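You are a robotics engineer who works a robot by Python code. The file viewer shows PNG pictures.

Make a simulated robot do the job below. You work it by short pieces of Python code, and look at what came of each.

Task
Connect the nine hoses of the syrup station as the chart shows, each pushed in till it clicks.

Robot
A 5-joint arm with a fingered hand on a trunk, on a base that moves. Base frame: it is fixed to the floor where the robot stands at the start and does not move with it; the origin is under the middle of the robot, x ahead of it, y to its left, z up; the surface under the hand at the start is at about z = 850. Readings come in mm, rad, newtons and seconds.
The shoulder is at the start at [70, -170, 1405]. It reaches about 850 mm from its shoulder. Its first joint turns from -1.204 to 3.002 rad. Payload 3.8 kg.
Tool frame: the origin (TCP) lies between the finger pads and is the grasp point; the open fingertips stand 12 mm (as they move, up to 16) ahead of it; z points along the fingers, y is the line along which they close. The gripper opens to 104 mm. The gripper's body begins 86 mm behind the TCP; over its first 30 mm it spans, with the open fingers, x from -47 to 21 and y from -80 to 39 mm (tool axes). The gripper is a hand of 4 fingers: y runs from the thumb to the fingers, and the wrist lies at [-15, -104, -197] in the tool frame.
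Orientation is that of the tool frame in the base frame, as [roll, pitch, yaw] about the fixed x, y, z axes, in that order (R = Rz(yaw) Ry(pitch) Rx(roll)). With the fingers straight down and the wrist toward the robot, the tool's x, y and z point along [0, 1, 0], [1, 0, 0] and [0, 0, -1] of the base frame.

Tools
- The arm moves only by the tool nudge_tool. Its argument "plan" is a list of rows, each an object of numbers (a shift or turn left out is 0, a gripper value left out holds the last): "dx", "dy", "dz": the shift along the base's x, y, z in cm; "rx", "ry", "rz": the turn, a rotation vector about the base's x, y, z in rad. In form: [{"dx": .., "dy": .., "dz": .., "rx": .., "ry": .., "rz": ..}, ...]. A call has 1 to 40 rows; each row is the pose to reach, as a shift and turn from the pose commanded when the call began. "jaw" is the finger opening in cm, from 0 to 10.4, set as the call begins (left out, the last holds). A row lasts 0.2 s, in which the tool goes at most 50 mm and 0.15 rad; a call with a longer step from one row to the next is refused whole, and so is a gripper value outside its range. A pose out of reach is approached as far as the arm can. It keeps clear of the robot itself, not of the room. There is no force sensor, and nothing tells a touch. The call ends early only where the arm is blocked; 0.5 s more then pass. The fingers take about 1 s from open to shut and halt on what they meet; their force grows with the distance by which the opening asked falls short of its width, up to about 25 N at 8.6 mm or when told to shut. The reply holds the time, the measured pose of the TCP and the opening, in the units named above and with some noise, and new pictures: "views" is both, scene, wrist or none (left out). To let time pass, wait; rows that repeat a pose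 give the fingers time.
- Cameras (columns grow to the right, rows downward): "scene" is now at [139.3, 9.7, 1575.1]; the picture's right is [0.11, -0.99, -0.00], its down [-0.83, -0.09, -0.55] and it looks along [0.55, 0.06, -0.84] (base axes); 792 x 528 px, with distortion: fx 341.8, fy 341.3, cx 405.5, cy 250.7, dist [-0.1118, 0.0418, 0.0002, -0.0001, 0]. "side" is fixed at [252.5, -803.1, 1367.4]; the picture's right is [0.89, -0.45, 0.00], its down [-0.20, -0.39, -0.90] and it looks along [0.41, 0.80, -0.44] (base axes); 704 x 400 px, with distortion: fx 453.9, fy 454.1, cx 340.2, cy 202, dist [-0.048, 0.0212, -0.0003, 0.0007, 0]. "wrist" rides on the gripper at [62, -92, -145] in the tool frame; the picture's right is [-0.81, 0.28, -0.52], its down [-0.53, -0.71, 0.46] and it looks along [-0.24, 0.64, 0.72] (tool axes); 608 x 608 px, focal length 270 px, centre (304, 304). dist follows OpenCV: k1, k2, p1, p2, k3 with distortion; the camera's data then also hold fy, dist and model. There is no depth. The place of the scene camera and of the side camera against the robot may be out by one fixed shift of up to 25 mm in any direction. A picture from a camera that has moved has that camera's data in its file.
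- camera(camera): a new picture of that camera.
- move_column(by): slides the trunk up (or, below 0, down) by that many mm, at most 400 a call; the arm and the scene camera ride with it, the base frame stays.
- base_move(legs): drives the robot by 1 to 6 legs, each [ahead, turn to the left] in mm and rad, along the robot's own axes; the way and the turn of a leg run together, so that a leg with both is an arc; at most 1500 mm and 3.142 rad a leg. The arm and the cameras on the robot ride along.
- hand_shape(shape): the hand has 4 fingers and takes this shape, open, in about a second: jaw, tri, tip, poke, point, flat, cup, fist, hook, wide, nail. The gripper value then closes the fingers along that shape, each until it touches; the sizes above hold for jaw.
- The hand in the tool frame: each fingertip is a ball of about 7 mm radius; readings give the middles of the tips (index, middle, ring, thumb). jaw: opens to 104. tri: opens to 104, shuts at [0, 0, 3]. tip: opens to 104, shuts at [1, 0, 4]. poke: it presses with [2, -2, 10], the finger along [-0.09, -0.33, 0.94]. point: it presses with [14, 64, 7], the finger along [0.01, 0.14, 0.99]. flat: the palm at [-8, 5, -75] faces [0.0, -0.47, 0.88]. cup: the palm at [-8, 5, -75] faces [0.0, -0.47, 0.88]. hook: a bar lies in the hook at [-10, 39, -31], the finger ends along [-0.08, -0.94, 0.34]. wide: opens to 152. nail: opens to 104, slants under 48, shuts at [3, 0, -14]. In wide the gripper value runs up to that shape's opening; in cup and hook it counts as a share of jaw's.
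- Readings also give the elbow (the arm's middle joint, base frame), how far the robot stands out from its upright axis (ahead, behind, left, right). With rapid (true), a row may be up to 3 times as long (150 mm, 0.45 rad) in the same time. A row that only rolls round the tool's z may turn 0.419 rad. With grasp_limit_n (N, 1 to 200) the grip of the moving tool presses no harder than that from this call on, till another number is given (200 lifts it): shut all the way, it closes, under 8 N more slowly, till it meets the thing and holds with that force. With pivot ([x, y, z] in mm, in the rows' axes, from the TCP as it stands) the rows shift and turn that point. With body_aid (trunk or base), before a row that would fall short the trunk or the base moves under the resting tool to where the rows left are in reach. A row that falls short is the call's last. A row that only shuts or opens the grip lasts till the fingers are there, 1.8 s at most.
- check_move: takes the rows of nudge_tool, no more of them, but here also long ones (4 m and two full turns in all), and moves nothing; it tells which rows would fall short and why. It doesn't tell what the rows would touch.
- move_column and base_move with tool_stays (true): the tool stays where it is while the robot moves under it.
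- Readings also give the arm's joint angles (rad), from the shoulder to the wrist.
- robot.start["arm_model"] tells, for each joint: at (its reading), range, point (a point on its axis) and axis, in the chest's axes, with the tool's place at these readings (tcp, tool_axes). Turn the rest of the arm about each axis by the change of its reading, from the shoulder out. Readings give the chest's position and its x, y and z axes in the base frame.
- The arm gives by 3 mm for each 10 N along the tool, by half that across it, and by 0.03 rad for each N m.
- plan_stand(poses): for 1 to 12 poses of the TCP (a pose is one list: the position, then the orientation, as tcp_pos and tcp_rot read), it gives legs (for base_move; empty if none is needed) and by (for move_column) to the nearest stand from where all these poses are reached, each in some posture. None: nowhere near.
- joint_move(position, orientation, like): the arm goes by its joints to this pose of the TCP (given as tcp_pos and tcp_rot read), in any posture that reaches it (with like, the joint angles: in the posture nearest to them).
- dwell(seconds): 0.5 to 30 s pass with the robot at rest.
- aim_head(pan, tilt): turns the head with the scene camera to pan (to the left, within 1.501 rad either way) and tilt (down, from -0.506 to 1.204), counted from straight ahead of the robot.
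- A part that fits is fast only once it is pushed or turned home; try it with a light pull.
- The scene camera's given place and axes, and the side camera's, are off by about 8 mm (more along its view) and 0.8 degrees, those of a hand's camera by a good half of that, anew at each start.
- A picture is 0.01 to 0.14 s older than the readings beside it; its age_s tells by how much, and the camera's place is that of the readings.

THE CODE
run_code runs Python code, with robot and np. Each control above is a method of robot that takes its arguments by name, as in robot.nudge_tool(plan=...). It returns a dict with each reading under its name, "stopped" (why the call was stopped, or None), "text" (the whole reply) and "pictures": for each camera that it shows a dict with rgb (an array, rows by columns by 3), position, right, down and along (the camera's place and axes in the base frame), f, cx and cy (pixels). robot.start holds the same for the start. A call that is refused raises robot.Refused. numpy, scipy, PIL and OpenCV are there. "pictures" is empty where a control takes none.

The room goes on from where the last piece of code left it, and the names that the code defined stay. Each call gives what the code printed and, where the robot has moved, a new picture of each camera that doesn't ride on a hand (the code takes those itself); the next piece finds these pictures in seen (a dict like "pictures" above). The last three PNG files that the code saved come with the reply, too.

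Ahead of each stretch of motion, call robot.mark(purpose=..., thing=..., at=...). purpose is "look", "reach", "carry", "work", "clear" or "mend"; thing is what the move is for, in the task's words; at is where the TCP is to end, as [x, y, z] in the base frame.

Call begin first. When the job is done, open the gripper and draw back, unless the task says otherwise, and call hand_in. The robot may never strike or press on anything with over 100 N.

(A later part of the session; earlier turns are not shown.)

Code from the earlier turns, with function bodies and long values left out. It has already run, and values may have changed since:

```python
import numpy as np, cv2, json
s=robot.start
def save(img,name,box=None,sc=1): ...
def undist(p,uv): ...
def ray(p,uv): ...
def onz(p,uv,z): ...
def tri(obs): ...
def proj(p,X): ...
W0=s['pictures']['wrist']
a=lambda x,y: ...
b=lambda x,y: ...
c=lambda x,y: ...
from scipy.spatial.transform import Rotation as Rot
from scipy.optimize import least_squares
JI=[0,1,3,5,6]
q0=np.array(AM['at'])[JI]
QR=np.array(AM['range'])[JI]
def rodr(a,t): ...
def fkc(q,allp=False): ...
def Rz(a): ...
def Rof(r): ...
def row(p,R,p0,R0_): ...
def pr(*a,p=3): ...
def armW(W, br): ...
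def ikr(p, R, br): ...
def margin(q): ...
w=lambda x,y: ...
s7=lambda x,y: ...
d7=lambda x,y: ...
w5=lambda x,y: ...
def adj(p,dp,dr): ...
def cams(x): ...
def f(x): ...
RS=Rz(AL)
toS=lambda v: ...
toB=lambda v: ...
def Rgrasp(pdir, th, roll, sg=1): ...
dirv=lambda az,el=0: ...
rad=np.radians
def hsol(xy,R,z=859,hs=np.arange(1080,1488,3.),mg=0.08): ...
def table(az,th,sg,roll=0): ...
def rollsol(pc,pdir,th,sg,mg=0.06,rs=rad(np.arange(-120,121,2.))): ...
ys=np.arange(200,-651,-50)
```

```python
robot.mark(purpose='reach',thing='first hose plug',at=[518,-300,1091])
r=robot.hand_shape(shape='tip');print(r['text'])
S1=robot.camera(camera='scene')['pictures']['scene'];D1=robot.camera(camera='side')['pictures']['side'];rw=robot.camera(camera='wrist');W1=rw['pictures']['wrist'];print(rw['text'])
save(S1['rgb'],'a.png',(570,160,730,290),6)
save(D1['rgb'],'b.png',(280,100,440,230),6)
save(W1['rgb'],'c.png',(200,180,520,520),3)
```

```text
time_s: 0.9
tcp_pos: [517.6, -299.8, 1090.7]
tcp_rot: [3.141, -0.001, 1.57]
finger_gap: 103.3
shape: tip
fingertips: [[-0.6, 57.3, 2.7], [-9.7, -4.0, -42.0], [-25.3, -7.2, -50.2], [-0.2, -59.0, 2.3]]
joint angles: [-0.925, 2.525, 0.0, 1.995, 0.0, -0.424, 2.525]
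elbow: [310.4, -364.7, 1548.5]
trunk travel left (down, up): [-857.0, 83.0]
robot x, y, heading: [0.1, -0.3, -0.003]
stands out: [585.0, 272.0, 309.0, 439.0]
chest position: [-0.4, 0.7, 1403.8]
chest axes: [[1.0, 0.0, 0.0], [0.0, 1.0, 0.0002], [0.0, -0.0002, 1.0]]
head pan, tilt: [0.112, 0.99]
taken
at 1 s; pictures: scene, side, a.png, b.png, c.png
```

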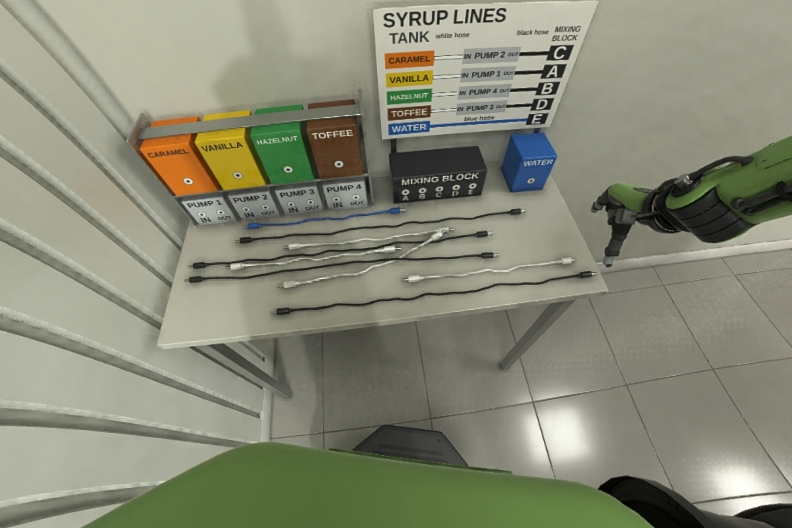

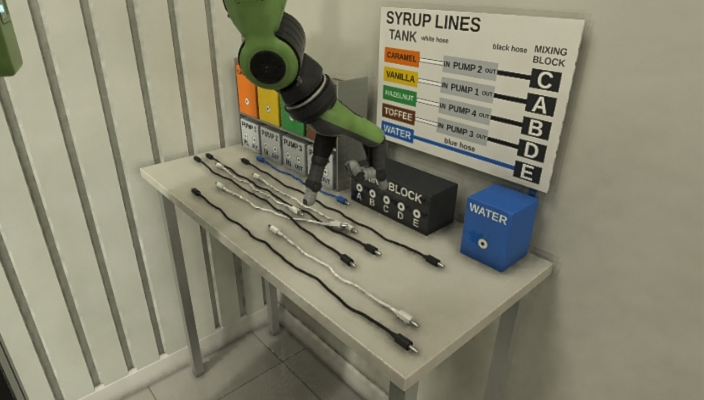

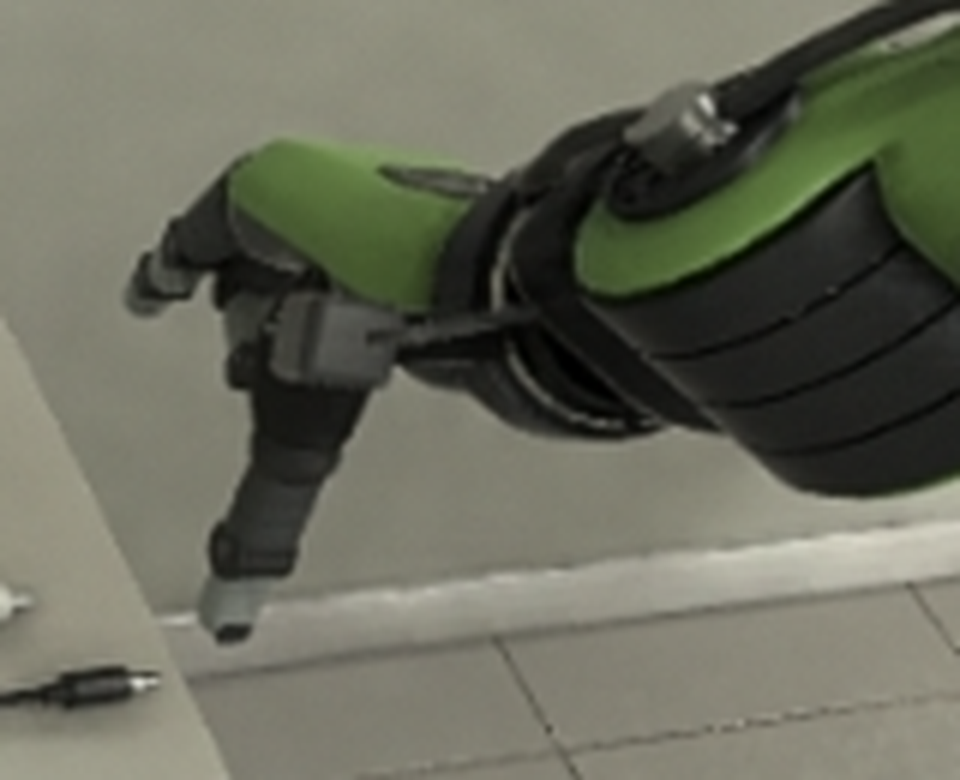

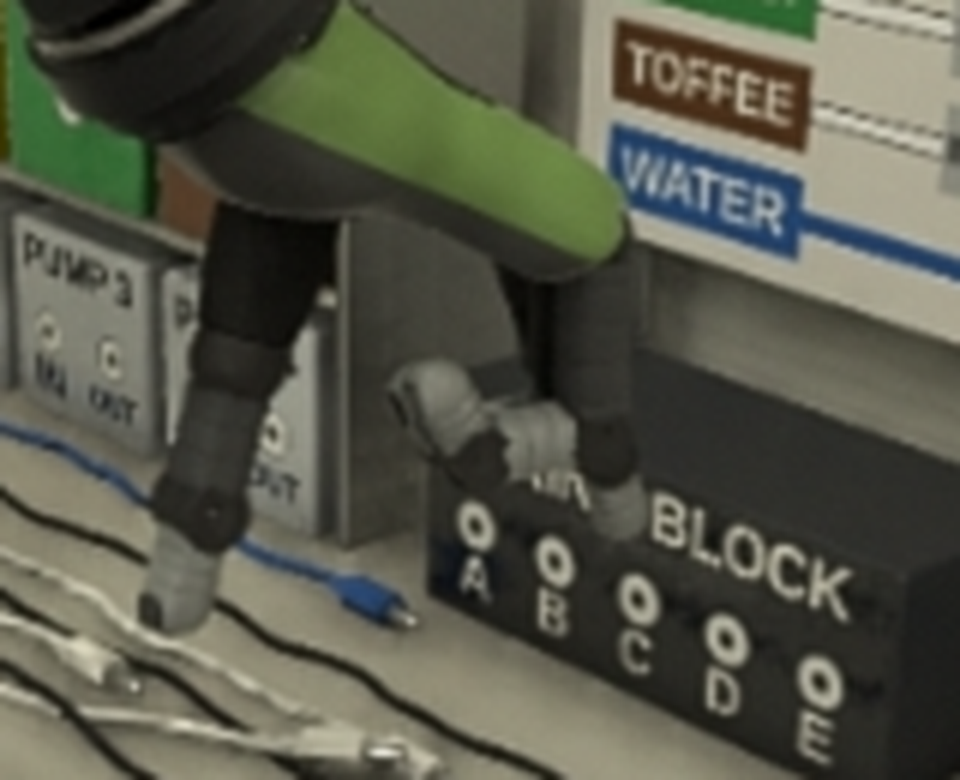

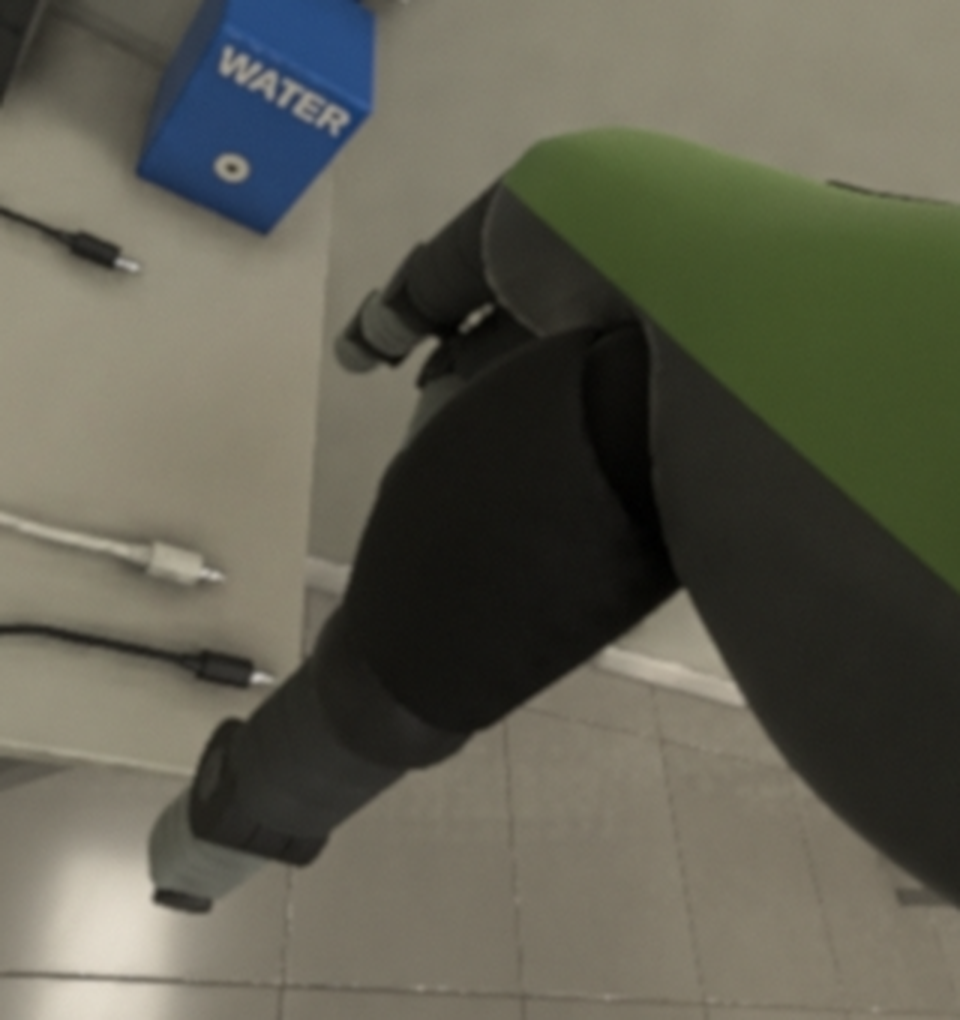

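```python
PORT={'1in':(441,895),'1out':(388,895),'2in':(321,895),'2out':(268,895),'3in':(200,895),'3out':(147,895),'4in':(80,895),'4out':(27,895),'car':(413,1017),'van':(293,1017),'haz':(173,1017),'tof':(53,1017),'A':(-104,895),'B':(-151,895),'C':(-197,895),'D':(-243,895),'E':(-290,895),'W':(-457,895)}
def rotz_arr(a):
    c_,s_=np.cos(a),np.sin(a);z=0*a
    return np.stack([np.stack([c_,-s_,z],-1),np.stack([s_,c_,z],-1),np.stack([z,z,z+1],-1)],-2)
def base_ok(n_,u_): return (n_<=290)&(u_<=200)&(np.hypot(n_-450,u_-456)>365)&(np.hypot(n_-456,u_+522)>365)
def search(plug,az,sg,th,port,roll_pick=0,top=6,ns=np.arange(-50,291,20.),us=np.arange(-700,201,20.),ps=np.arange(-60,100,4.),show=True):
    N,U,PS=np.meshgrid(ns,us,rad(ps),indexing='ij');m=base_ok(N,U);N,U,PS=N[m],U[m],PS[m]
    Rb=rotz_arr(-PS);R=Rb@Rgrasp(dirv(rad(az)),rad(th),rad(roll_pick),sg)
    xy=np.einsum('nij,nj->ni',Rb,np.stack([plug[0]-N,plug[1]-U,0*N],1))
    k=(np.hypot(xy[:,0]-70,xy[:,1]+169)<760);N,U,PS,Rb,R,xy=N[k],U[k],PS[k],Rb[k],R[k],xy[k]
    hs=np.arange(1180,1481,15.);out=[]
    p=xy[:,None,:]+np.stack([0*hs,0*hs,859-hs],1)[None]
    q,res,ok=ikr(p,np.broadcast_to(R[:,None],p.shape+(3,)),0);g=ok&(margin(q)>.12)
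    for i,j in zip(*np.nonzero(g[:,:-1]&g[:,1:]&(res[:,:-1]*res[:,1:]<=0))):
        t=res[i,j]/(res[i,j]-res[i,j+1]);h=hs[j]+15*t
        ro=[];
        for back in (20,70):
            pc=Rb[i]@np.array([751-back-N[i],PORT[port][0]-U[i],PORT[port][1]-h])
            o=[o for o in rollsol(pc,Rb[i][:,0],rad(th),sg,.12,rad(np.arange(-90,91,5.))) if o[1]==0]
            if o: ro.append(min(o,key=lambda a:abs(a[0])))
        if len(ro)==2: out.append((N[i],U[i],np.degrees(PS[i]),h,np.degrees(ro[0][0]),np.degrees(ro[1][0]),*q[i,j],*ro[0][2]))
    out=np.array(out)
    if show:
        print(plug,az,sg,port,len(out))
        if len(out):
            o=out[np.argsort(np.abs(out[:,4]))]
            for row_ in o[np.linspace(0,len(o)-1,top).astype(int)]: pr(row_,p=1)
    return out
import time;t=time.time()
o=search((638,194),90,1,32,'1in');o=search((676,326),90,1,32,'1out');o=search((613,436),90,1,32,'2out');o=search((506,-91),90,1,32,'4in')
o=search((722,-72),-90,-1,40,'W');o=search((630,100),-90,-1,40,'van');o=search((613,-286),-90,-1,40,'C');o=search((462,-511),-90,-1,40,'B');o=search((620,-130),90,1,32,'E')
print(time.time()-t)
```

```text
(638, 194) 90 1 1in 128
[ -50.   200.    60.  1360.4   34.9   33.2   -0.6    1.1    1.3   -0.1    2.2    0.7    0.5    0.6   -1.1    2.6]
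[ -50.   160.    56.  1282.1   40.5   39.9   -0.9    1.6    1.6   -0.3    2.7    0.8    0.4    0.8   -1.3    2.6]
[  50.   200.    52.  1387.3   44.2   47.6   -0.6    0.9    1.6   -0.3    1.9    0.4    0.3    1.2   -1.3    2.8]
[  70.   160.    48.  1269.1   51.2   55.5   -0.8    1.4    2.1   -0.6    2.4    0.5    0.2    1.5   -1.5    2.7]
[ 170.   160.    44.  1395.9   66.1   71.5   -0.6    0.5    1.9   -0.5    1.4    0.2    0.     1.5   -1.     2.8]
[ 210.    80.    44.  1261.6   81.5   87.8   -0.4    0.4    2.4   -1.1    1.3    0.2   -0.1    1.8   -1.2    2.8]
(676, 326) 90 1 1out 182
[ -50.   200.    76.  1377.7   12.3    7.1   -0.6    1.     1.1   -0.1    2.3    0.5    0.8    0.6   -1.3    2.7]
[  10.   180.    68.  1313.8   16.2   15.9   -0.8    1.3    1.6   -0.5    2.5    0.4    0.7    1.2   -1.7    2.7]
[ 130.    80.    44.  1281.1   64.3   70.4    0.1    0.2    1.9   -1.1    1.     0.4    0.     1.6   -1.4    2.8]
[  90.   100.    28.  1281.    69.5   73.8    0.3   -0.1    1.6   -1.1    0.7    0.5   -0.2    1.3   -1.2    2.6]
[ 250.   -20.    88.  1224.1   88.    85.5   -0.6    1.2    2.4   -1.5    2.6   -0.5    1.1    2.2   -1.1   -1.7]
[ 150.     0.    84.  1284.6   90.    87.8   -0.7    1.2    2.    -1.1    2.6   -0.5    1.     1.8   -0.6   -1.9]
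(613, 436) 90 1 2out 497
[  30.     0.    88.  1365.8   -0.    71.    -0.1    0.8    1.3   -0.8    2.     0.3    0.8    0.8   -1.6    2.8]
[  70.   200.    60.  1333.4    9.1   69.4   -0.2    0.5    1.8   -0.9    1.6    0.1    0.7    1.6   -1.8    2.7]
[  50.   180.    56.  1360.6   19.1   20.6   -0.     0.4    1.6   -0.8    1.3    0.2    0.6    1.5   -1.6    2.7]
[  10.    80.    56.  1266.4   27.8   28.5    0.3    0.3    1.6   -1.1    1.2    0.5    0.5    1.4   -1.7    2.6]
[ -30.   120.    52.  1449.8   36.7   35.7    0.5    0.2    0.7   -0.4    1.1    0.7    0.4    0.4   -0.8    2.6]
[  50.  -160.    92.  1278.3   89.9   86.6    0.4    0.7    1.1   -1.     1.7   -0.6    1.2    1.4   -0.3   -1.6]
(506, -91) 90 1 4in 1242
[ -50.   200.    52.  1441.    11.3    8.    -0.6    0.8    0.6    0.8    1.8    0.3    0.7    0.6   -1.     2.5]
[ -50.   100.    32.  1317.9   31.4   30.5   -0.8    1.3    1.6   -0.     2.     0.6    0.4    1.    -1.3    2.3]
[ 210.   160.    28.  1471.8   37.6   40.5   -0.9    0.6    1.4    0.3    1.3   -0.2    0.3    1.6   -1.1    2.5]
[  90.    60.    24.  1320.9   42.9   44.7   -0.9    1.1    2.1   -0.3    1.7    0.3    0.2    1.6   -1.5    2.3]
[ 210.    40.    28.  1423.1   49.7   52.7   -0.9    0.5    1.8   -0.1    1.2   -0.1    0.1    1.8   -1.2    2.5]
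[ 270.  -160.    40.  1342.4   73.7   77.8   -1.    -0.3    2.3   -0.5    0.6   -0.1   -0.1    1.9   -1.1    2.7]
(722, -72) -90 -1 W 2
[  90.  -100.    84.  1459.1  -61.5  -79.5   -0.4    0.8    1.1   -1.3    1.3   -0.9    0.7    0.5    0.    -0.2]
[  90.  -100.    84.  1459.1  -61.5  -79.5   -0.4    0.8    1.1   -1.3    1.3   -0.9    0.7    0.5    0.    -0.2]
[  90.  -100.    84.  1459.1  -61.5  -79.5   -0.4    0.8    1.1   -1.3    1.3   -0.9    0.7    0.5    0.    -0.2]
[  90.  -100.    84.  1459.1  -61.5  -79.5   -0.4    0.8    1.1   -1.3    1.3   -0.9    0.7    0.5    0.    -0.2]
[  90.  -100.    84.  1459.1  -61.5  -79.5   -0.4    0.8    1.1   -1.3    1.3   -0.9    0.7    0.5    0.    -0.2]
[ 110.  -140.    88.  1467.9  -66.2  -81.5   -0.3    0.7    1.    -1.3    1.3   -1.     0.7    0.8   -0.2   -0.1]
(630, 100) -90 -1 van 576
[ -30.     0.    88.  1449.8   -0.1   -8.1   -0.2    0.8    0.9   -1.3    1.2   -0.6    1.3    1.1   -0.1    0.7]
[ -10.   -60.    84.  1367.7    7.1  -58.8   -0.1    0.8    1.2   -1.6    1.1   -0.6    1.5    1.3   -0.2    0.9]
[ -50.  -120.    88.  1336.3   20.   -49.4    0.1    0.9    1.    -1.6    1.    -0.3    1.3    1.1   -0.     0.8]
[  10.   -20.    84.  1403.2  -62.5  -65.2   -0.2    0.8    1.3   -1.6    1.2    0.6    0.8    0.8   -1.5   -1.1]
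[  10.    60.    84.  1452.3  -72.6  -75.5   -0.3    0.7    1.1   -1.4    1.3    0.4    0.8    0.8   -1.4   -1.1]
[  50.   160.    84.  1469.6  -88.9  -89.9   -0.6    0.7    1.3   -1.3    1.5    0.1    0.8    1.    -1.6   -1.1]
(613, -286) -90 -1 C 2335
[ -10.  -480.    92.  1422.6   -0.    -6.8   -0.1    0.7    0.9   -1.5    1.2   -0.4    1.     0.8    0.1    0.4]
[  90.  -420.    88.  1398.3  -15.5  -17.3   -0.4    0.7    1.6   -1.8    1.3   -0.8    1.2    1.5   -0.5    0.6]
[ 130.   180.     0.  1236.2  -65.3  -67.3    0.     0.7    1.9   -1.3    0.     0.4    0.3    1.7   -1.5   -2.2]
[  30.   140.    20.  1292.5  -71.1  -72.9   -0.2    0.9    1.6   -1.1    0.4    0.4    0.6    1.3   -1.2   -1.9]
[ 110.   140.    24.  1291.8  -77.1   14.7   -0.8    1.4    1.9   -1.1    1.2   -0.     0.7    1.7   -1.4   -1.7]
[  70.   -80.    68.  1391.5  -90.   -88.6   -1.     0.9    1.7   -1.3    1.6   -0.3    0.8    1.3   -1.4   -1. ]
(462, -511) -90 -1 B 882
[  10.  -440.    88.  1392.9    0.1   -4.9   -1.     0.7    1.9   -1.7    1.8   -0.5    1.1    1.1   -0.1    0.5]
[ -10.   -40.    -4.  1220.8  -34.5  -32.7    0.1    0.6    1.9   -1.3   -0.1    0.9   -0.2    0.9   -1.3   -1.9]
[ -30.     0.    -4.  1269.7  -38.8  -37.3    0.1    0.6    1.7   -1.1   -0.1    1.    -0.1    0.5   -1.    -2. ]
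[  30.    40.     0.  1326.4  -43.   -42.8   -0.2    0.8    1.6   -0.8    0.2    0.7   -0.     1.    -1.2   -2. ]
[ 110.   120.    -4.  1397.7  -48.8  -49.3   -0.2    0.8    1.3   -0.4    0.1    0.4    0.     1.2   -1.1   -2.1]
[ -50.   200.    32.  1295.   -77.4  -81.2   -0.8    1.2    0.6    0.1    1.2    0.5    0.7    0.9   -1.    -1.9]
(620, -130) 90 1 E 1556
[ 130.     0.    36.  1380.5    0.    67.7   -0.8    0.9    1.7   -0.2    1.7   -0.4    0.9    1.6   -1.4    2.7]
[ 270.    60.    12.  1286.5    3.6    3.9   -0.9    1.2    2.2   -0.3    1.7   -0.4    0.8    2.2   -1.6    2.4]
[ -10.   -60.    44.  1293.9   -7.1  -10.6   -0.8    1.4    1.7   -0.2    2.3    0.     0.9    1.4   -1.5    2.4]
[  70.  -360.    60.  1348.6   10.6   75.7   -0.2    0.5    1.8   -0.9    1.6    0.     0.7    1.6   -1.8    2.8]
[  10.  -540.    64.  1270.5   25.9   26.3    0.3    0.4    1.4   -1.     1.3    0.5    0.6    1.2   -1.7    2.7]
[  90.  -380.    56.  1299.5   90.    78.7   -0.1    0.4    2.    -1.1    1.4   -0.7    1.1    1.7   -0.1   -2. ]
38.161967277526855
at 1 s; pictures: none, as the robot has not moved
```

```python
def toC(base,h,P_,R=None):
    Rb=Rz(-base[2]); p=Rb@(np.array(P_,float)-[base[0],base[1],h])
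    return p if R is None else (p,Rb@R)
def opts(bxy,plug,az,sg,th,port,ps=np.arange(20,96,3.),roll_pick=0):
    for ps_ in ps:
        base=(bxy[0],bxy[1],rad(ps_))
        p,R=toC(base,0,(plug[0],plug[1],0),Rgrasp(dirv(rad(az)),rad(th),rad(roll_pick),sg))
        for h,br,q in hsol(p[:2],R,hs=np.arange(1180,1486,3.),mg=.1):
            if br: continue
            L=[]
            for back in (15,40,70):
                o=[o for o in rollsol(toC(base,h,(751-back,*PORT[port])),dirv(-base[2]),rad(th),sg,.08) if o[1]==0]
                L.append([int(np.degrees(a_[0])) for a_ in o])
                if back==15: qi=o[0][2] if o else 0
            pr('  ps',ps_,'h',int(h),q,'roll',L,qi,p=1)
for bxy in ((0,180),(60,180)):
    for nm,pl,po in (('K1L',(676,326),'2out'),('W1L',(638,194),'1in'),('K2L',(613,436),'1out'),('W2L',(597,339),'2in')):
        print(bxy,nm,po);opts(bxy,pl,90,1,32,po)
```

```text
(0, 180) K1L 2out
  ps 65.0 h 1266 [-0.8  1.4  1.7 -0.5  2.6] roll [[1], [], []] [ 0.2  0.8  1.4 -1.9  2.6]
  ps 68.0 h 1302 [-0.7  1.3  1.6 -0.4  2.5] roll [[0], [-2], []] [ 0.2  0.8  1.3 -1.8  2.6]
  ps 71.0 h 1357 [-0.6  1.   1.4 -0.3  2.2] roll [[-1, 80, 113], [-2, 69], [-2]] [ 0.1  0.8  1.1 -1.7  2.7]
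  ps 74.0 h 1447 [-0.3  0.8  1.  -0.1  2. ] roll [[4], [3], [2, 84, 98]] [ 0.2  0.7  0.7 -1.3  2.8]
(0, 180) W1L 1in
  ps 50.0 h 1272 [-0.7  1.4  1.8 -0.4  2.3] roll [[43], [44], [45]] [ 0.7  0.3  1.1 -1.5  2.6]
  ps 53.0 h 1309 [-0.7  1.2  1.7 -0.3  2.2] roll [[41], [41], [42]] [ 0.6  0.4  1.  -1.4  2.7]
  ps 56.0 h 1354 [-0.6  1.   1.5 -0.3  2.1] roll [[39], [39], [41]] [ 0.6  0.4  0.9 -1.3  2.7]
  ps 59.0 h 1404 [-0.5  0.9  1.3 -0.1  2. ] roll [[39], [39], [39]] [ 0.6  0.4  0.7 -1.1  2.7]
  ps 62.0 h 1455 [-0.4  0.8  1.1  0.   1.8] roll [[], [39], [39]] 0
(0, 180) K2L 1out
  ps 26.0 h 1426 [ 0.5 -0.1  0.6 -0.4  0.7] roll [[], [], [59]] 0
  ps 29.0 h 1383 [ 0.4 -0.1  1.  -0.6  0.7] roll [[55], [56], [57]] [ 0.9  0.   0.4 -0.8  2.5]
  ps 32.0 h 1265 [ 0.4 -0.   1.5 -1.   0.7] roll [[53], [54], [55]] [ 0.7  0.1  1.1 -1.3  2.5]
  ps 62.0 h 1466 [ 0.1  0.4  1.  -0.4  1.4] roll [[34], [33], [34]] [ 0.6  0.5  0.5 -0.9  2.8]
  ps 65.0 h 1447 [-0.   0.5  1.1 -0.4  1.5] roll [[29], [28], [29]] [ 0.5  0.5  0.6 -1.1  2.8]
  ps 68.0 h 1428 [-0.1  0.6  1.2 -0.5  1.6] roll [[24], [23], [23]] [ 0.4  0.6  0.7 -1.2  2.8]
  ps 71.0 h 1407 [-0.2  0.7  1.4 -0.6  1.8] roll [[19], [18], [17]] [ 0.4  0.6  0.8 -1.3  2.8]
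  ps 74.0 h 1381 [-0.3  0.8  1.5 -0.6  2. ] roll [[13], [11, 103, 115], [11, 91]] [ 0.4  0.7  0.9 -1.5  2.8]
  ps 77.0 h 1282 [-0.8  1.3  1.8 -0.8  2.7] roll [[2], [], []] [ 0.4  0.8  1.1 -1.8  2.7]
  ps 77.0 h 1341 [-0.5  1.   1.6 -0.7  2.2] roll [[6, 88], [4, 81], [3, 76]] [ 0.3  0.8  0.9 -1.6  2.7]
(0, 180) W2L 2in
  ps 62.0 h 1244 [-0.8  1.5  2.  -0.8  2.6] roll [[12, 91], [], []] [ 0.4  0.7  1.4 -1.9  2.6]
  ps 62.0 h 1449 [-0.2  0.6  1.3 -0.4  1.6] roll [[24], [24], [24]] [ 0.4  0.6  0.8 -1.1  2.7]
(60, 180) K1L 2out
  ps 62.0 h 1258 [-0.7  1.4  1.9 -0.7  2.5] roll [[], [], []] 0
  ps 65.0 h 1325 [-0.6  1.1  1.7 -0.6  2.2] roll [[3], [], []] [ 0.1  0.7  1.5 -1.9  2.7]
  ps 65.0 h 1422 [-0.4  0.7  1.4 -0.4  1.8] roll [[11], [12], [87]] [ 0.1  0.6  1.3 -1.5  2.8]
(60, 180) W1L 1in
  ps 44.0 h 1238 [-0.7  1.4  2.  -0.6  2.4] roll [[51], [53], [55]] [ 0.6  0.2  1.5 -1.6  2.7]
  ps 47.0 h 1278 [-0.7  1.2  2.  -0.5  2.2] roll [[48], [50], [53]] [ 0.5  0.2  1.4 -1.5  2.7]
  ps 50.0 h 1331 [-0.6  1.   1.8 -0.5  2. ] roll [[47], [48], [51]] [ 0.5  0.3  1.3 -1.4  2.7]
  ps 53.0 h 1402 [-0.5  0.8  1.5 -0.3  1.8] roll [[46], [48], [50]] [ 0.4  0.3  1.1 -1.2  2.8]
  ps 56.0 h 1481 [-0.4  0.6  1.2 -0.1  1.6] roll [[47], [48], []] [ 0.5  0.3  0.7 -0.8  2.8]
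(60, 180) K2L 1out
  ps 44.0 h 1260 [ 0.1  0.1  1.8 -1.2  1. ] roll [[45], [46], [48]] [ 0.5  0.3  1.5 -1.6  2.6]
  ps 47.0 h 1302 [ 0.1  0.2  1.8 -1.   1.1] roll [[42], [44], [46]] [ 0.4  0.3  1.5 -1.6  2.7]
  ps 50.0 h 1323 [ 0.   0.3  1.7 -1.   1.2] roll [[40], [41], [43]] [ 0.4  0.3  1.4 -1.5  2.7]
  ps 53.0 h 1334 [-0.   0.3  1.7 -0.9  1.3] roll [[37], [38], [40]] [ 0.4  0.4  1.4 -1.5  2.7]
  ps 56.0 h 1339 [-0.1  0.4  1.7 -0.9  1.3] roll [[33], [34], [36]] [ 0.3  0.4  1.4 -1.6  2.8]
  ps 59.0 h 1339 [-0.1  0.5  1.7 -0.9  1.5] roll [[29], [31], [32]] [ 0.3  0.5  1.4 -1.6  2.8]
  ps 62.0 h 1337 [-0.2  0.5  1.8 -0.9  1.6] roll [[25], [26], [28, 115]] [ 0.3  0.5  1.4 -1.7  2.8]
  ps 65.0 h 1332 [-0.2  0.6  1.8 -0.9  1.7] roll [[21, 116], [21, 106], [23, 99]] [ 0.3  0.6  1.4 -1.7  2.8]
  ps 68.0 h 1323 [-0.3  0.7  1.8 -0.9  1.8] roll [[16, 98], [16, 93], [88]] [ 0.3  0.6  1.4 -1.8  2.8]
  ps 71.0 h 1310 [-0.4  0.9  1.9 -0.9  2. ] roll [[11, 85], [81], [78]] [ 0.3  0.7  1.4 -1.9  2.8]
  ps 74.0 h 1288 [-0.6  1.   2.  -1.   2.3] roll [[], [], []] 0
(60, 180) W2L 2in
  ps 20.0 h 1204 [ 0.2 -0.2  1.9 -1.4  0.5] roll [[57], [59], [61]] [ 0.6 -0.1  1.5 -1.6  2.4]
  ps 50.0 h 1465 [-0.1  0.3  1.3 -0.4  1.2] roll [[38], [39], [41]] [ 0.3  0.4  1.  -1.1  2.7]
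  ps 53.0 h 1407 [-0.3  0.4  1.6 -0.6  1.4] roll [[32], [33], [35]] [ 0.2  0.4  1.3 -1.4  2.7]
  ps 56.0 h 1363 [-0.3  0.6  1.8 -0.7  1.6] roll [[26], [27], [28]] [ 0.2  0.5  1.4 -1.6  2.7]
  ps 59.0 h 1318 [-0.5  0.8  2.  -0.8  1.8] roll [[19], [20, 110], [21, 99]] [ 0.2  0.6  1.5 -1.8  2.7]
at 1 s; pictures: none, as the robot has not moved
```

```python
PIN=np.array([0,0,3.])
class St: pass
G=St();G.q=q0.copy();G.r=r;G.log=[]
def chest(r=None):
    r=r or G.r
    return toS(r['chest position']),RS.T@np.array(r['chest axes']).T
def basepose(r=None):
    c_,Rc=chest(r);return np.array([c_[0],c_[1],np.arctan2(Rc[1,0],Rc[0,0])]),c_[2]
def mkch(base,h): return np.array([base[0],base[1],h]),Rz(base[2])
def fkS(q,ch=None):
    c_,Rc=ch or chest();p,R=fkc(q);return c_+Rc@p,Rc@R
def meas(r=None):
    r=r or G.r
    return toS(r['tcp_pos']),RS.T@Rof(r)
def qmeas(r=None): return np.array((r or G.r)['joint angles'])[JI]
def solve(P_,Rd,seed=None,ch=None,pt=PIN,wts=(1,1,1),axes=None):
    # position of tool point pt exact; orientation error weighted about 'axes' (rows, station frame)
    seed=G.q if seed is None else seed; ch=ch or chest()
    A=np.eye(3) if axes is None else np.array(axes)
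    def f(q):
        p,R=fkS(q,ch);e=Rot.from_matrix(R@Rd.T).as_rotvec()
        return np.r_[(p+R@pt-P_),30*np.array(wts)*(A@e)]
    so=least_squares(f,np.clip(seed,QR[:,0]+.03,QR[:,1]-.03),bounds=(QR[:,0]+.02,QR[:,1]-.02))
    p,R=fkS(so.x,ch)
    return so.x,np.degrees(A@Rot.from_matrix(R@Rd.T).as_rotvec()),np.linalg.norm(p+R@pt-P_)
def paxes(az):
    p=dirv(az);return np.array([p,np.cross(p,[0,0,1.]),[0,0,1.]])   # roll, pitch(nose up), yaw
from scipy.interpolate import PchipInterpolator
def qpath(qs,step=35.,rstep=0.11,ease=True,q_from=None):
    qs=np.array([G.q if q_from is None else q_from]+list(qs))
    d=[0]
    for a_,b_ in zip(qs[:-1],qs[1:]):
        pa,Ra=fkc(a_);pb,Rb=fkc(b_);d.append(d[-1]+max(np.linalg.norm(pa-pb)/step,np.abs(a_-b_).max()/rstep,1e-3))
    sp=PchipInterpolator(d,qs,axis=0) if len(qs)>2 else (lambda t: qs[0]+np.outer(np.atleast_1d(t)/d[-1],qs[1]-qs[0]))
    ts=np.linspace(0,d[-1],200);Q=sp(ts);F=[fkc(q) for q in Q]
    c_=np.r_[0,np.cumsum([max(np.linalg.norm(a_[0]-b_[0])/step,np.linalg.norm(Rot.from_matrix(a_[1]@b_[1].T).as_rotvec())/rstep,np.abs(qa-qb).max()/(1.3*rstep),1e-9) for a_,b_,qa,qb in zip(F[:-1],F[1:],Q[:-1],Q[1:])])]
    L=c_[-1]
    if ease and L>2:
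        n_=int(np.ceil(L))+2;v=np.ones(n_);v[0]=v[-1]=.35;v[1]=v[-2]=.7
    else: n_=max(1,int(np.ceil(L)));v=np.ones(n_)
    return sp(np.interp(np.cumsum(v)/v.sum()*L,c_,ts))
def rows(Q,q_from=None):
    Rc=np.array(G.r['chest axes']).T;pa,Ra=fkc(G.q if q_from is None else q_from);out=[]
    for q in Q:
        p,R=fkc(q);out.append(row(Rc@p,Rc@R,Rc@pa,Rc@Ra))
    return out
def chk(Q): return robot.check_move(plan=rows(Q))['text'].split('\n')[0]
def status(r=None):
    r=r or G.r;pm,Rm=meas(r);pf,Rf=fkS(G.q,chest(r));b_,h=basepose(r)
    pr('t',r['time_s'],'stop',r['stopped'],'pinch',(pm+Rm@PIN).round(1),'err',(pm-pf).round(1),np.degrees(Rot.from_matrix(Rm@Rf.T).as_rotvec()).round(2),'gap',r['finger_gap'],'dq',qmeas(r)-G.q,'base',b_[:2].round(1),round(np.degrees(b_[2]),2),round(h,1))
def go(Q,jaw=None,views=None,**kw):
    Q=np.array(Q)
    for i in range(0,len(Q),40):
        k=dict(kw)
        if jaw is not None and i==0: k['jaw']=jaw
        if views and i+40>=len(Q): k['views']=views
        r=robot.nudge_tool(plan=rows(Q[i:i+40]),**k);G.r=r;G.q=Q[i:i+40][-1].copy();G.log.append({a_:b_ for a_,b_ in r.items() if a_!='pictures'})
        if r['stopped'] or 'short' in r['text']:
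            print(r['text']);break
    status();return r
def mark(pu,th,P_): robot.mark(purpose=pu,thing=th,at=[float(round(v,1)) for v in toB(P_)])
B1=np.array([10,180,rad(71)]);ch1=mkch(B1,1404)
Rd=Rgrasp(dirv(rad(90)),rad(32),0,1)
qq=np.array([-.5,1,1.4,-.3,2.2])
for z in (859,890,930,980):
    qq,e,d=solve([676,326,z],Rd,qq,ch1,axes=paxes(rad(90)));pr(z,qq,e,d)
Q=qpath([qq]);print(len(Q),chk(Q))
for q in Q[::2]: print(fkS(q)[0])
```

```text
859 [-0.447  0.889  1.262 -0.282  2.056] [-0.115  0.053 -0.032] 0.003565718861976843
890 [-0.553  1.004  1.391 -0.35   2.199] [ 0.455 -0.279  0.069] 0.01755013988957528
930 [-0.728  1.218  1.537 -0.43   2.459] [ 1.886 -1.873 -0.302] 0.14170591971515464
980 [-0.969  1.547  1.792 -0.887  2.873] [ -5.583  -7.961 -10.448] 1.5360040019878174
16 every row is in reach
[ 427.5 -422.9 1089. ]
[ 421.  -456.6 1084.2]
[ 405.7 -497.  1075.7]
[ 381.7 -536.7 1063.9]
[ 348.9 -573.9 1048.4]
[ 307.6 -606.5 1029.3]
[ 258.1 -632.6 1007. ]
[ 210.4 -648.2  985.8]
at 1 s; pictures: scene, side
```

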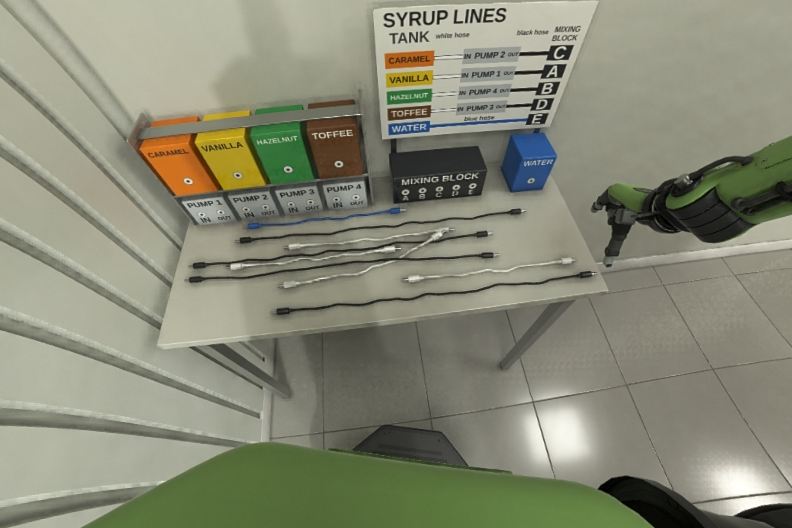

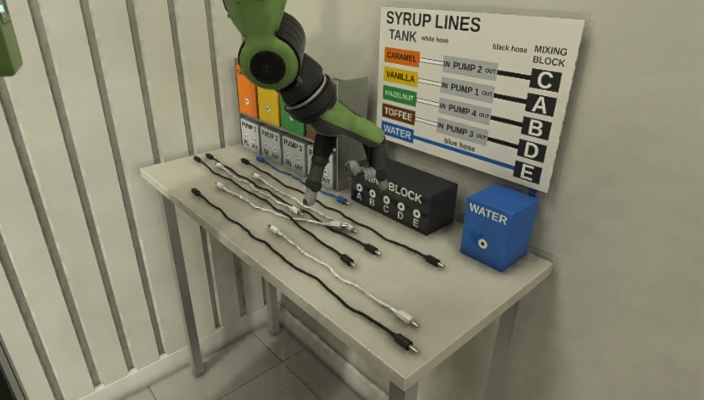

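```python
def near(P_,qref,ch=None,pt=PIN,Rd=None,wr=0.5):
    ch=ch or chest();Rd=fkS(qref,ch)[1] if Rd is None else Rd
    def f(q):
        p,R=fkS(q,ch);return np.r_[10*(p+R@pt-P_),10*(q-qref),10*wr*Rot.from_matrix(R@Rd.T).as_rotvec()*3]
    return least_squares(f,np.clip(qref,QR[:,0]+.05,QR[:,1]-.05),bounds=(QR[:,0]+.04,QR[:,1]-.04)).x
qp,e,d=solve([676,326,859],Rd,np.array([-.5,1,1.4,-.3,2.2]),ch1)
qh=near([640,320,965],qp,ch1);p,R=fkS(qh,ch1);pr(qh,p,np.degrees(Rot.from_matrix(R@Rd.T).as_rotvec()))
Q=qpath([qh]);print(len(Q),chk(Q),min(fkS(q)[0][2] for q in Q))
mark('reach','black hose, left plug',fkS(qh)[0])
r=go(Q,jaw=3.0,views='wrist');print(r['text'])
VIEWS=[dict(r=s,p=W0,stand=0)]
VIEWS.append(dict(r=r,p=r['pictures']['wrist'],stand=0))
save(r['pictures']['wrist']['rgb'],'a.png',None,2)
```

```text
[-0.807  1.319  1.227  0.475  2.452] [641.496 318.417 967.049] [ 8.963 16.849 27.719]
14 every row is in reach 966.7386139817502
t 4.1 stop None pinch [ 191.9 -617.2  964.7] err [ 0.8 -1.7  0.1] [-0.1  -0.15  0.21] gap 31.4 dq [ 0.001 -0.003 -0.002  0.003 -0.005] base [-0.6  0.7] -14.27 1403.8
time_s: 4.1
tcp_pos: [337.1, -552.8, 966.8]
tcp_rot: [-2.808, -0.757, 0.618]
finger_gap: 31.4
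shape: tip
fingertips: [[1.5, 20.6, 4.3], [-8.9, -3.9, -46.6], [-25.2, -6.8, -55.4], [-0.2, -21.8, 2.9]]
joint angles: [-0.806, 1.316, 0.0, 1.225, 0.0, 0.478, 2.447]
elbow: [29.1, -499.7, 1326.8]
joints allow a turn about the tool's z of: [0.0, 0.0]
trunk travel left (down, up): [-857.0, 83.0]
robot x, y, heading: [0.1, -0.3, -0.003]
stands out: [368.0, 272.0, 309.0, 668.0]
chest position: [-0.7, 0.5, 1403.8]
chest axes: [[1.0, 0.0, 0.0002], [0.0, 1.0, 0.0004], [-0.0002, -0.0004, 1.0]]
head pan, tilt: [0.112, 0.99]
at 4 s; pictures: scene, side, a.png
```

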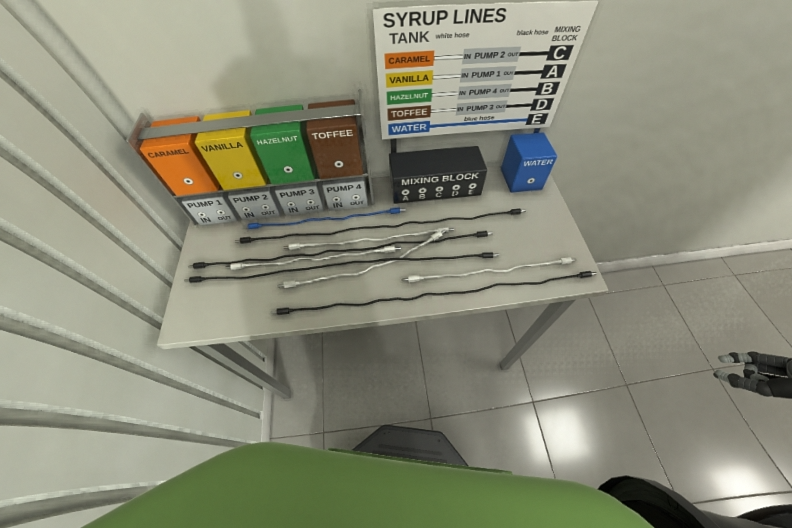

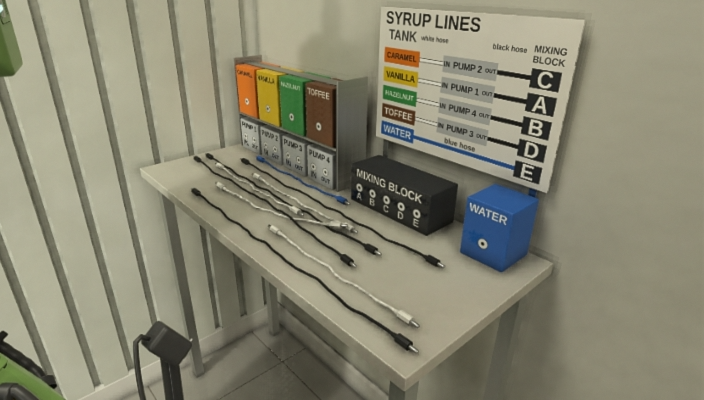

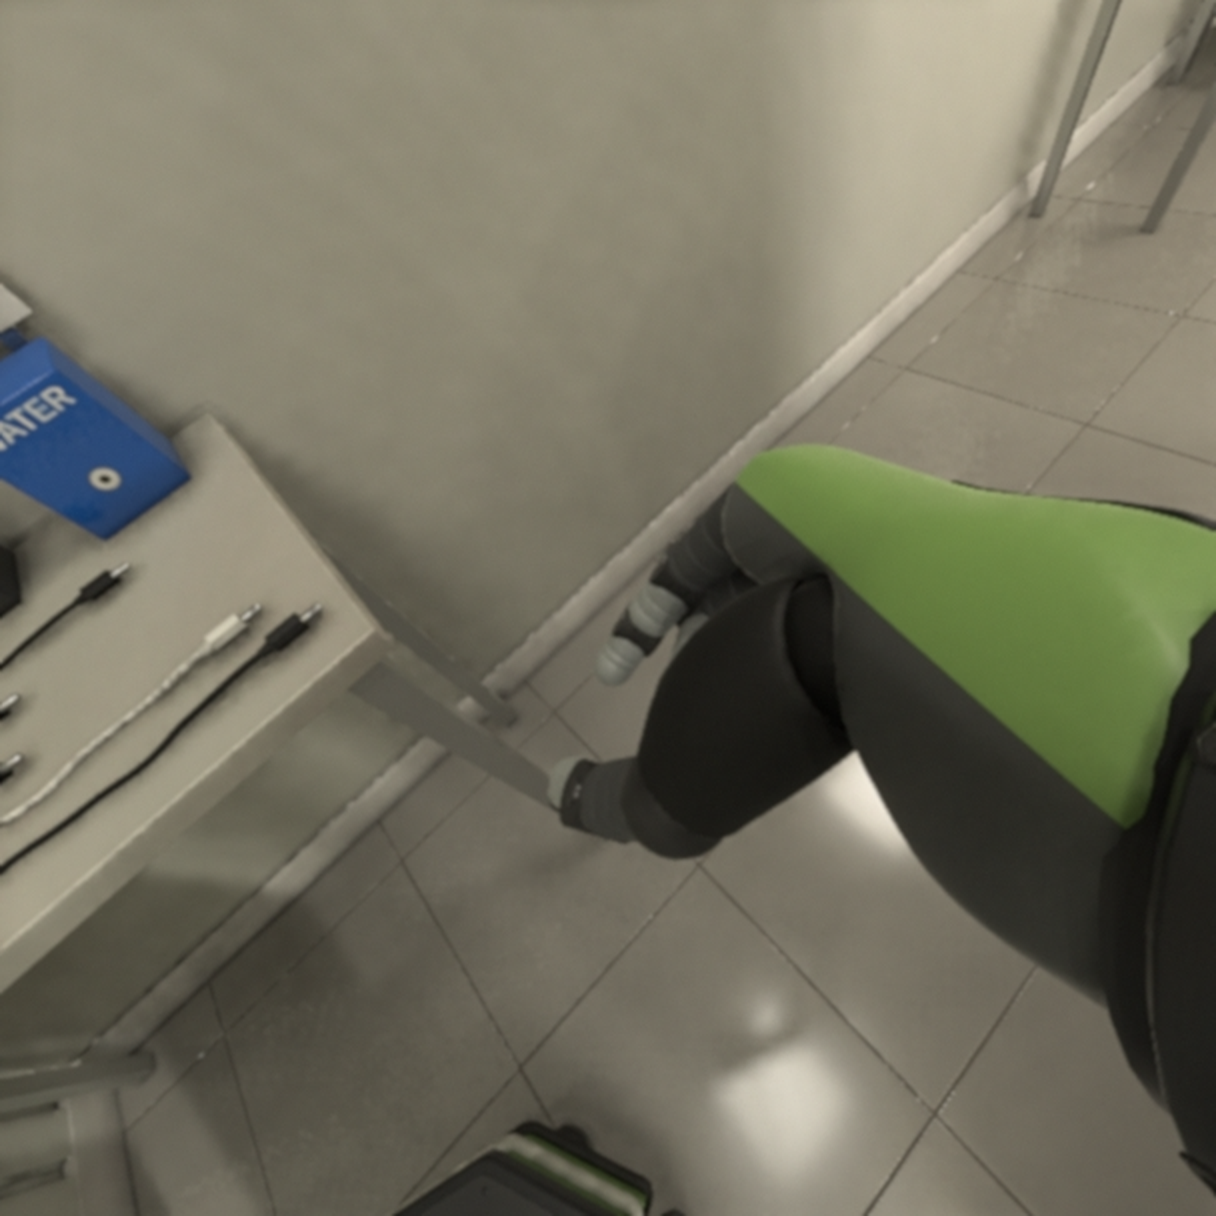

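```python
def simlegs(b,legs,n=12):
    b=np.array(b,float);out=[b.copy()]
    for L,a_ in legs:
        for i in range(n):
            b[:2]+=L/n*np.sinc(a_/n/2/np.pi)*np.array([np.cos(b[2]+a_/n/2),np.sin(b[2]+a_/n/2)]);b[2]+=a_/n;out.append(b.copy())
    return np.array(out)
b0,h0=basepose()
so=least_squares(lambda x:simlegs(b0,[[x[0],B1[2]-b0[2]],[x[1],0]])[-1][:2]-B1[:2],[0,0]).x
legs=[[float(so[0]),float(B1[2]-b0[2])],[float(so[1]),0.]];pr(legs)
for b_ in simlegs(b0,legs)[::4]: print(b_[:2],fkS(G.q,mkch(b_,h0))[0])
mark('reach','black hose, left plug',fkS(G.q,ch1)[0])
r=robot.base_move(legs=legs);G.r=r;status();print(r['text'])
r=robot.aim_head(pan=-1.2,tilt=0.85);G.r=r
def snap(stand,name='a.png',sc=2):
    p=robot.camera(camera='wrist')['pictures']['wrist'];VIEWS.append(dict(r=G.r,p=p,stand=stand));save(p['rgb'],name,None,sc);return p
p=snap(1)
```

```text
[[-78.51914644989672, 1.488199450272633], [225.58978086038036, 0.0]]
[-0.6  0.7] [ 189.5 -617.3  966.8]
[-26.5   0.7] [ 434.8 -452.3  966.8]
[-49.3 -11.6] [ 572.  -190.5  966.8]
[-63.4 -33.3] [568.1 105.1 966.8]
[-39.   37.8] [592.5 176.2 966.8]
[-14.5 108.9] [617.  247.3 966.8]
[ 10. 180.] [641.5 318.4 966.8]
t 9.8 stop None pinch [641.8 318.7 964.5] err [ 0.8  0.6 -0.2] [ 0.   -0.02  0.21] gap 31.4 dq [-0.001 -0.001 -0.002  0.003 -0.003] base [ 11.3 178.7] 70.98 1404.4
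time_s: 9.8
tcp_pos: [545.3, 465.9, 966.6]
tcp_rot: [-2.804, -0.754, 2.103]
finger_gap: 31.4
shape: tip
fingertips: [[1.5, 20.6, 4.3], [-8.9, -3.9, -46.6], [-25.2, -6.8, -55.4], [-0.2, -21.8, 2.9]]
joint angles: [-0.808, 1.318, 0.0, 1.225, 0.0, 0.478, 2.449]
elbow: [465.4, 160.1, 1326.5]
trunk travel left (down, up): [-857.0, 83.0]
robot x, y, heading: [-30.7, 174.2, 1.487]
stands out: [369.0, 272.0, 309.0, 668.0]
chest position: [-33.1, 176.0, 1404.4]
chest axes: [[0.0829, 0.9966, -0.0012], [-0.9966, 0.0829, 0.0004], [0.0005, 0.0011, 1.0]]
head pan, tilt: [0.112, 0.99]
at 12 s; pictures: scene, side, a.png
```

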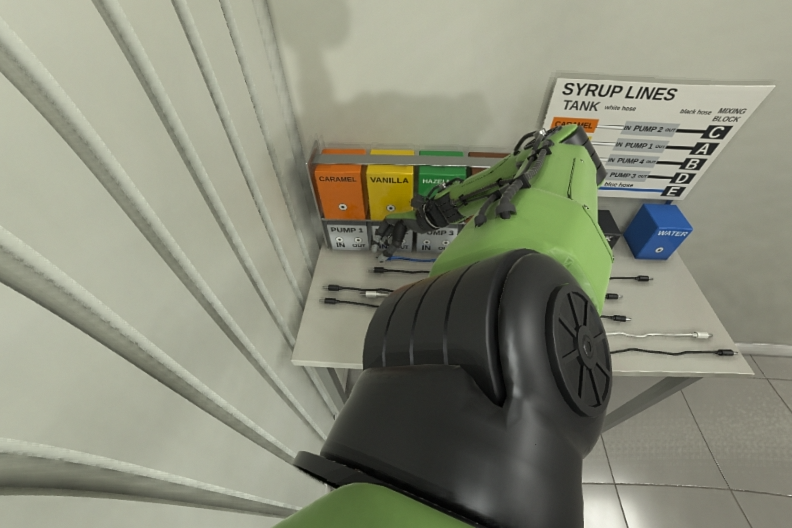

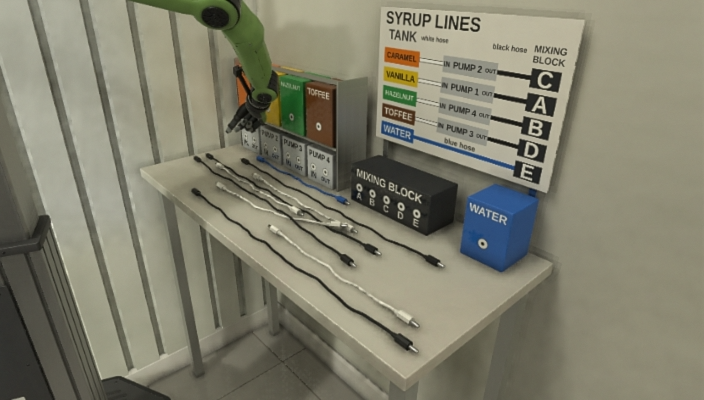

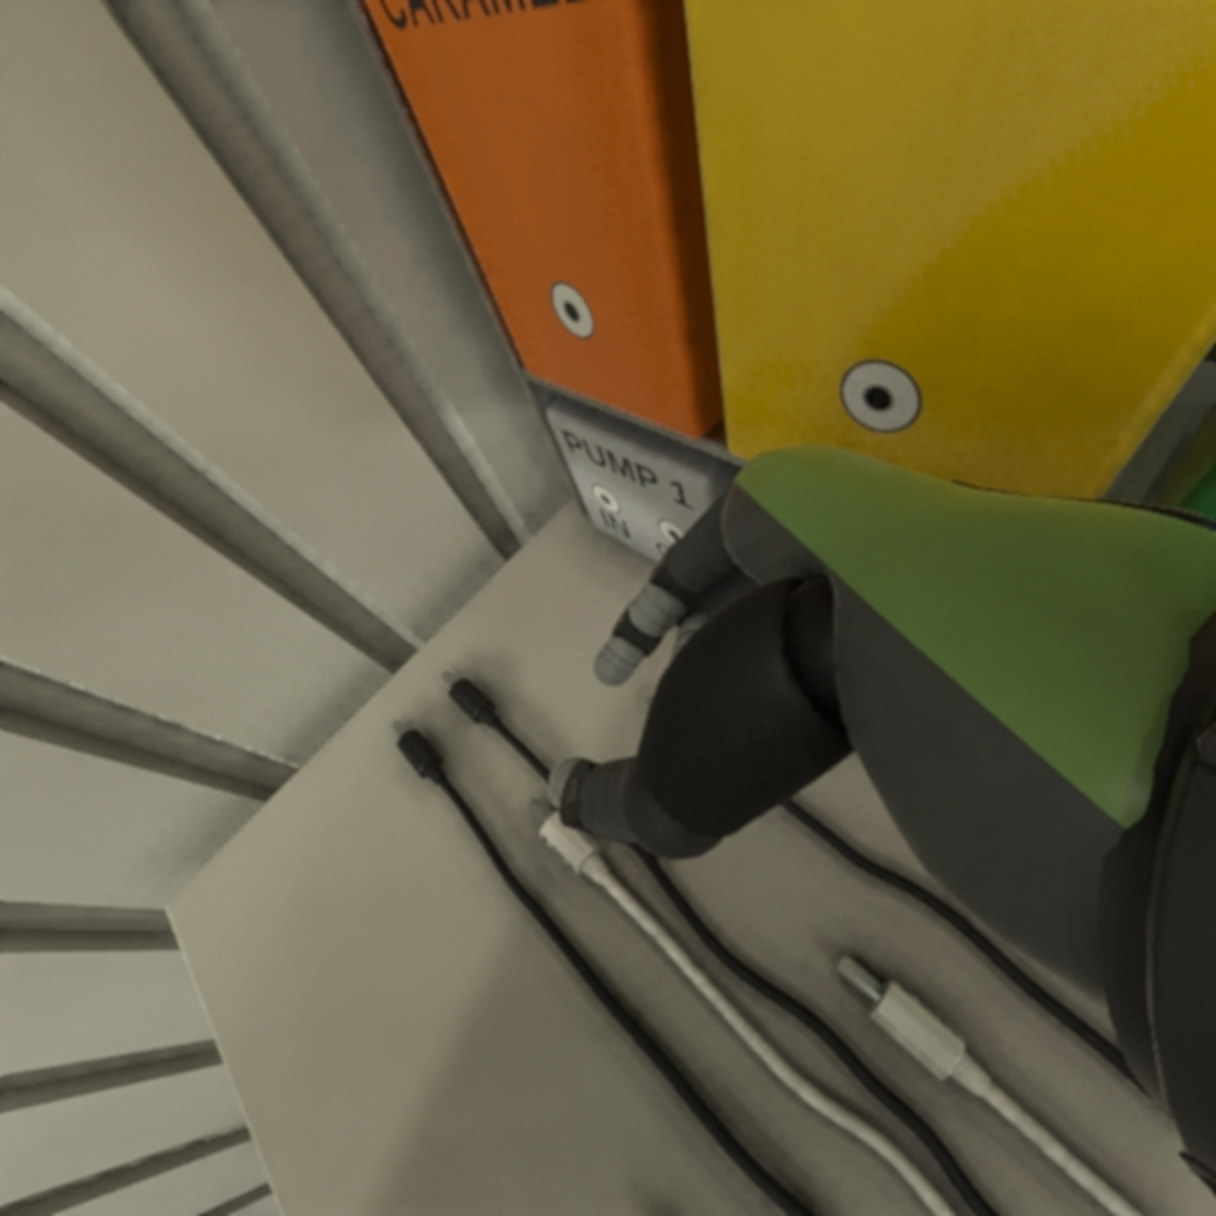

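```python
from scipy.special import erf
def camS(p):
    q=dict(p)
    for k in('position','right','down','along'): q[k]=toS(p[k])
    return q
# nominal wrist camera in tool frame
def camtool(v):
    p=v['p'];Rm=Rof(v['r']);return Rm.T@(p['position']-np.array(v['r']['tcp_pos'])),Rm.T@np.stack([p['right'],p['down'],p['along']],1)
for v in VIEWS: pr(*camtool(v),v['p']['f'],p=3)
def rays(p,UV):
    xy=undist(p,UV);return np.outer(xy[:,0],p['right'])+np.outer(xy[:,1],p['down'])+p['along']
def onn(p,uv,n_=751):
    o,d=ray(p,uv);return o+d*(n_-o[0])/d[0]
def ringfit(p,uv,n_=751,free=False,r1=3.9,r2=11.,Rw=14.5,mask=None):
    C=onn(p,uv,n_);ang=np.linspace(0,6.28,24)
    b_=proj(p,C+Rw*np.stack([0*ang,np.cos(ang),np.sin(ang)],1));lo=np.floor(b_.min(0)).astype(int)-1;hi=np.ceil(b_.max(0)).astype(int)+2
    H,W_=p['rgb'].shape[:2];lo=np.maximum(lo,0);hi=np.minimum(hi,[W_,H])
    U,V=np.meshgrid(np.arange(lo[0],hi[0]),np.arange(lo[1],hi[1]))
    d=rays(p,np.stack([U.ravel(),V.ravel()],1));Pn=(p['position']+d*((n_-p['position'][0])/d[:,:1])).reshape(*U.shape,3)[...,1:]
    I=p['rgb'][lo[1]:hi[1],lo[0]:hi[0]].astype(float);m=np.linalg.norm(Pn-C[1:],axis=-1)<Rw
    if mask is not None: m&=mask(U,V)
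    def f(x):
        rho=np.linalg.norm(Pn-x[:2],axis=-1);g=np.hypot(*np.gradient(Pn[...,0]))*0
        e=(Pn-x[:2])/rho[...,None].clip(1e-6);gy,gx=np.gradient(Pn,axis=(0,1));g=np.hypot((gx*e).sum(-1),(gy*e).sum(-1))
        a1,a2=(x[3],x[4]) if free else (r1,r2)
        S=lambda a_:(.5+.5*erf((a_-rho)/g/abs(x[2])/1.414))[m]
        A=np.stack([np.ones(m.sum()),S(a1),S(a2),S(a2+.8)],1)
        co=np.linalg.lstsq(A,I[m],rcond=None)[0];return (A@co-I[m]).ravel()
    so=least_squares(f,[*C[1:],1.]+([r1,r2] if free else []),loss='soft_l1',f_scale=6)
    return proj(p,[n_,*so.x[:2]])[0],so.x,np.sqrt(np.mean(so.fun**2))
pc=camS(p)
for uv in (w(880,397),w(572,310),w(605,498)): pr(*ringfit(pc,uv,free=True),p=2)
save(p['rgb'],'a.png',(400,460,520,570),9)
save(p['rgb'],'b.png',(180,290,380,450),6)
```

```text
[  63.07   -93.465 -144.092] [[-0.809 -0.535 -0.243]
 [ 0.277 -0.712  0.646]
 [-0.518  0.455  0.724]] 269.7
[  60.95   -92.788 -145.973] [[-0.811 -0.531 -0.244]
 [ 0.275 -0.714  0.644]
 [-0.516  0.456  0.725]] 269.7
[  63.256  -93.244 -144.622] [[-0.811 -0.532 -0.244]
 [ 0.275 -0.714  0.644]
 [-0.517  0.455  0.725]] 269.7
[438.76 198.64] [ 293.3  1017.11    1.12    3.94   10.9 ] 5.550678321777796
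[285.55 155.32] [ 421.76 1017.63    1.06    3.88   11.05] 4.496293112751246
[302.3 249.1] [452.24 887.85   0.86   3.68  10.71] 3.8846224833676004
at 12 s; pictures: a.png, b.png
```

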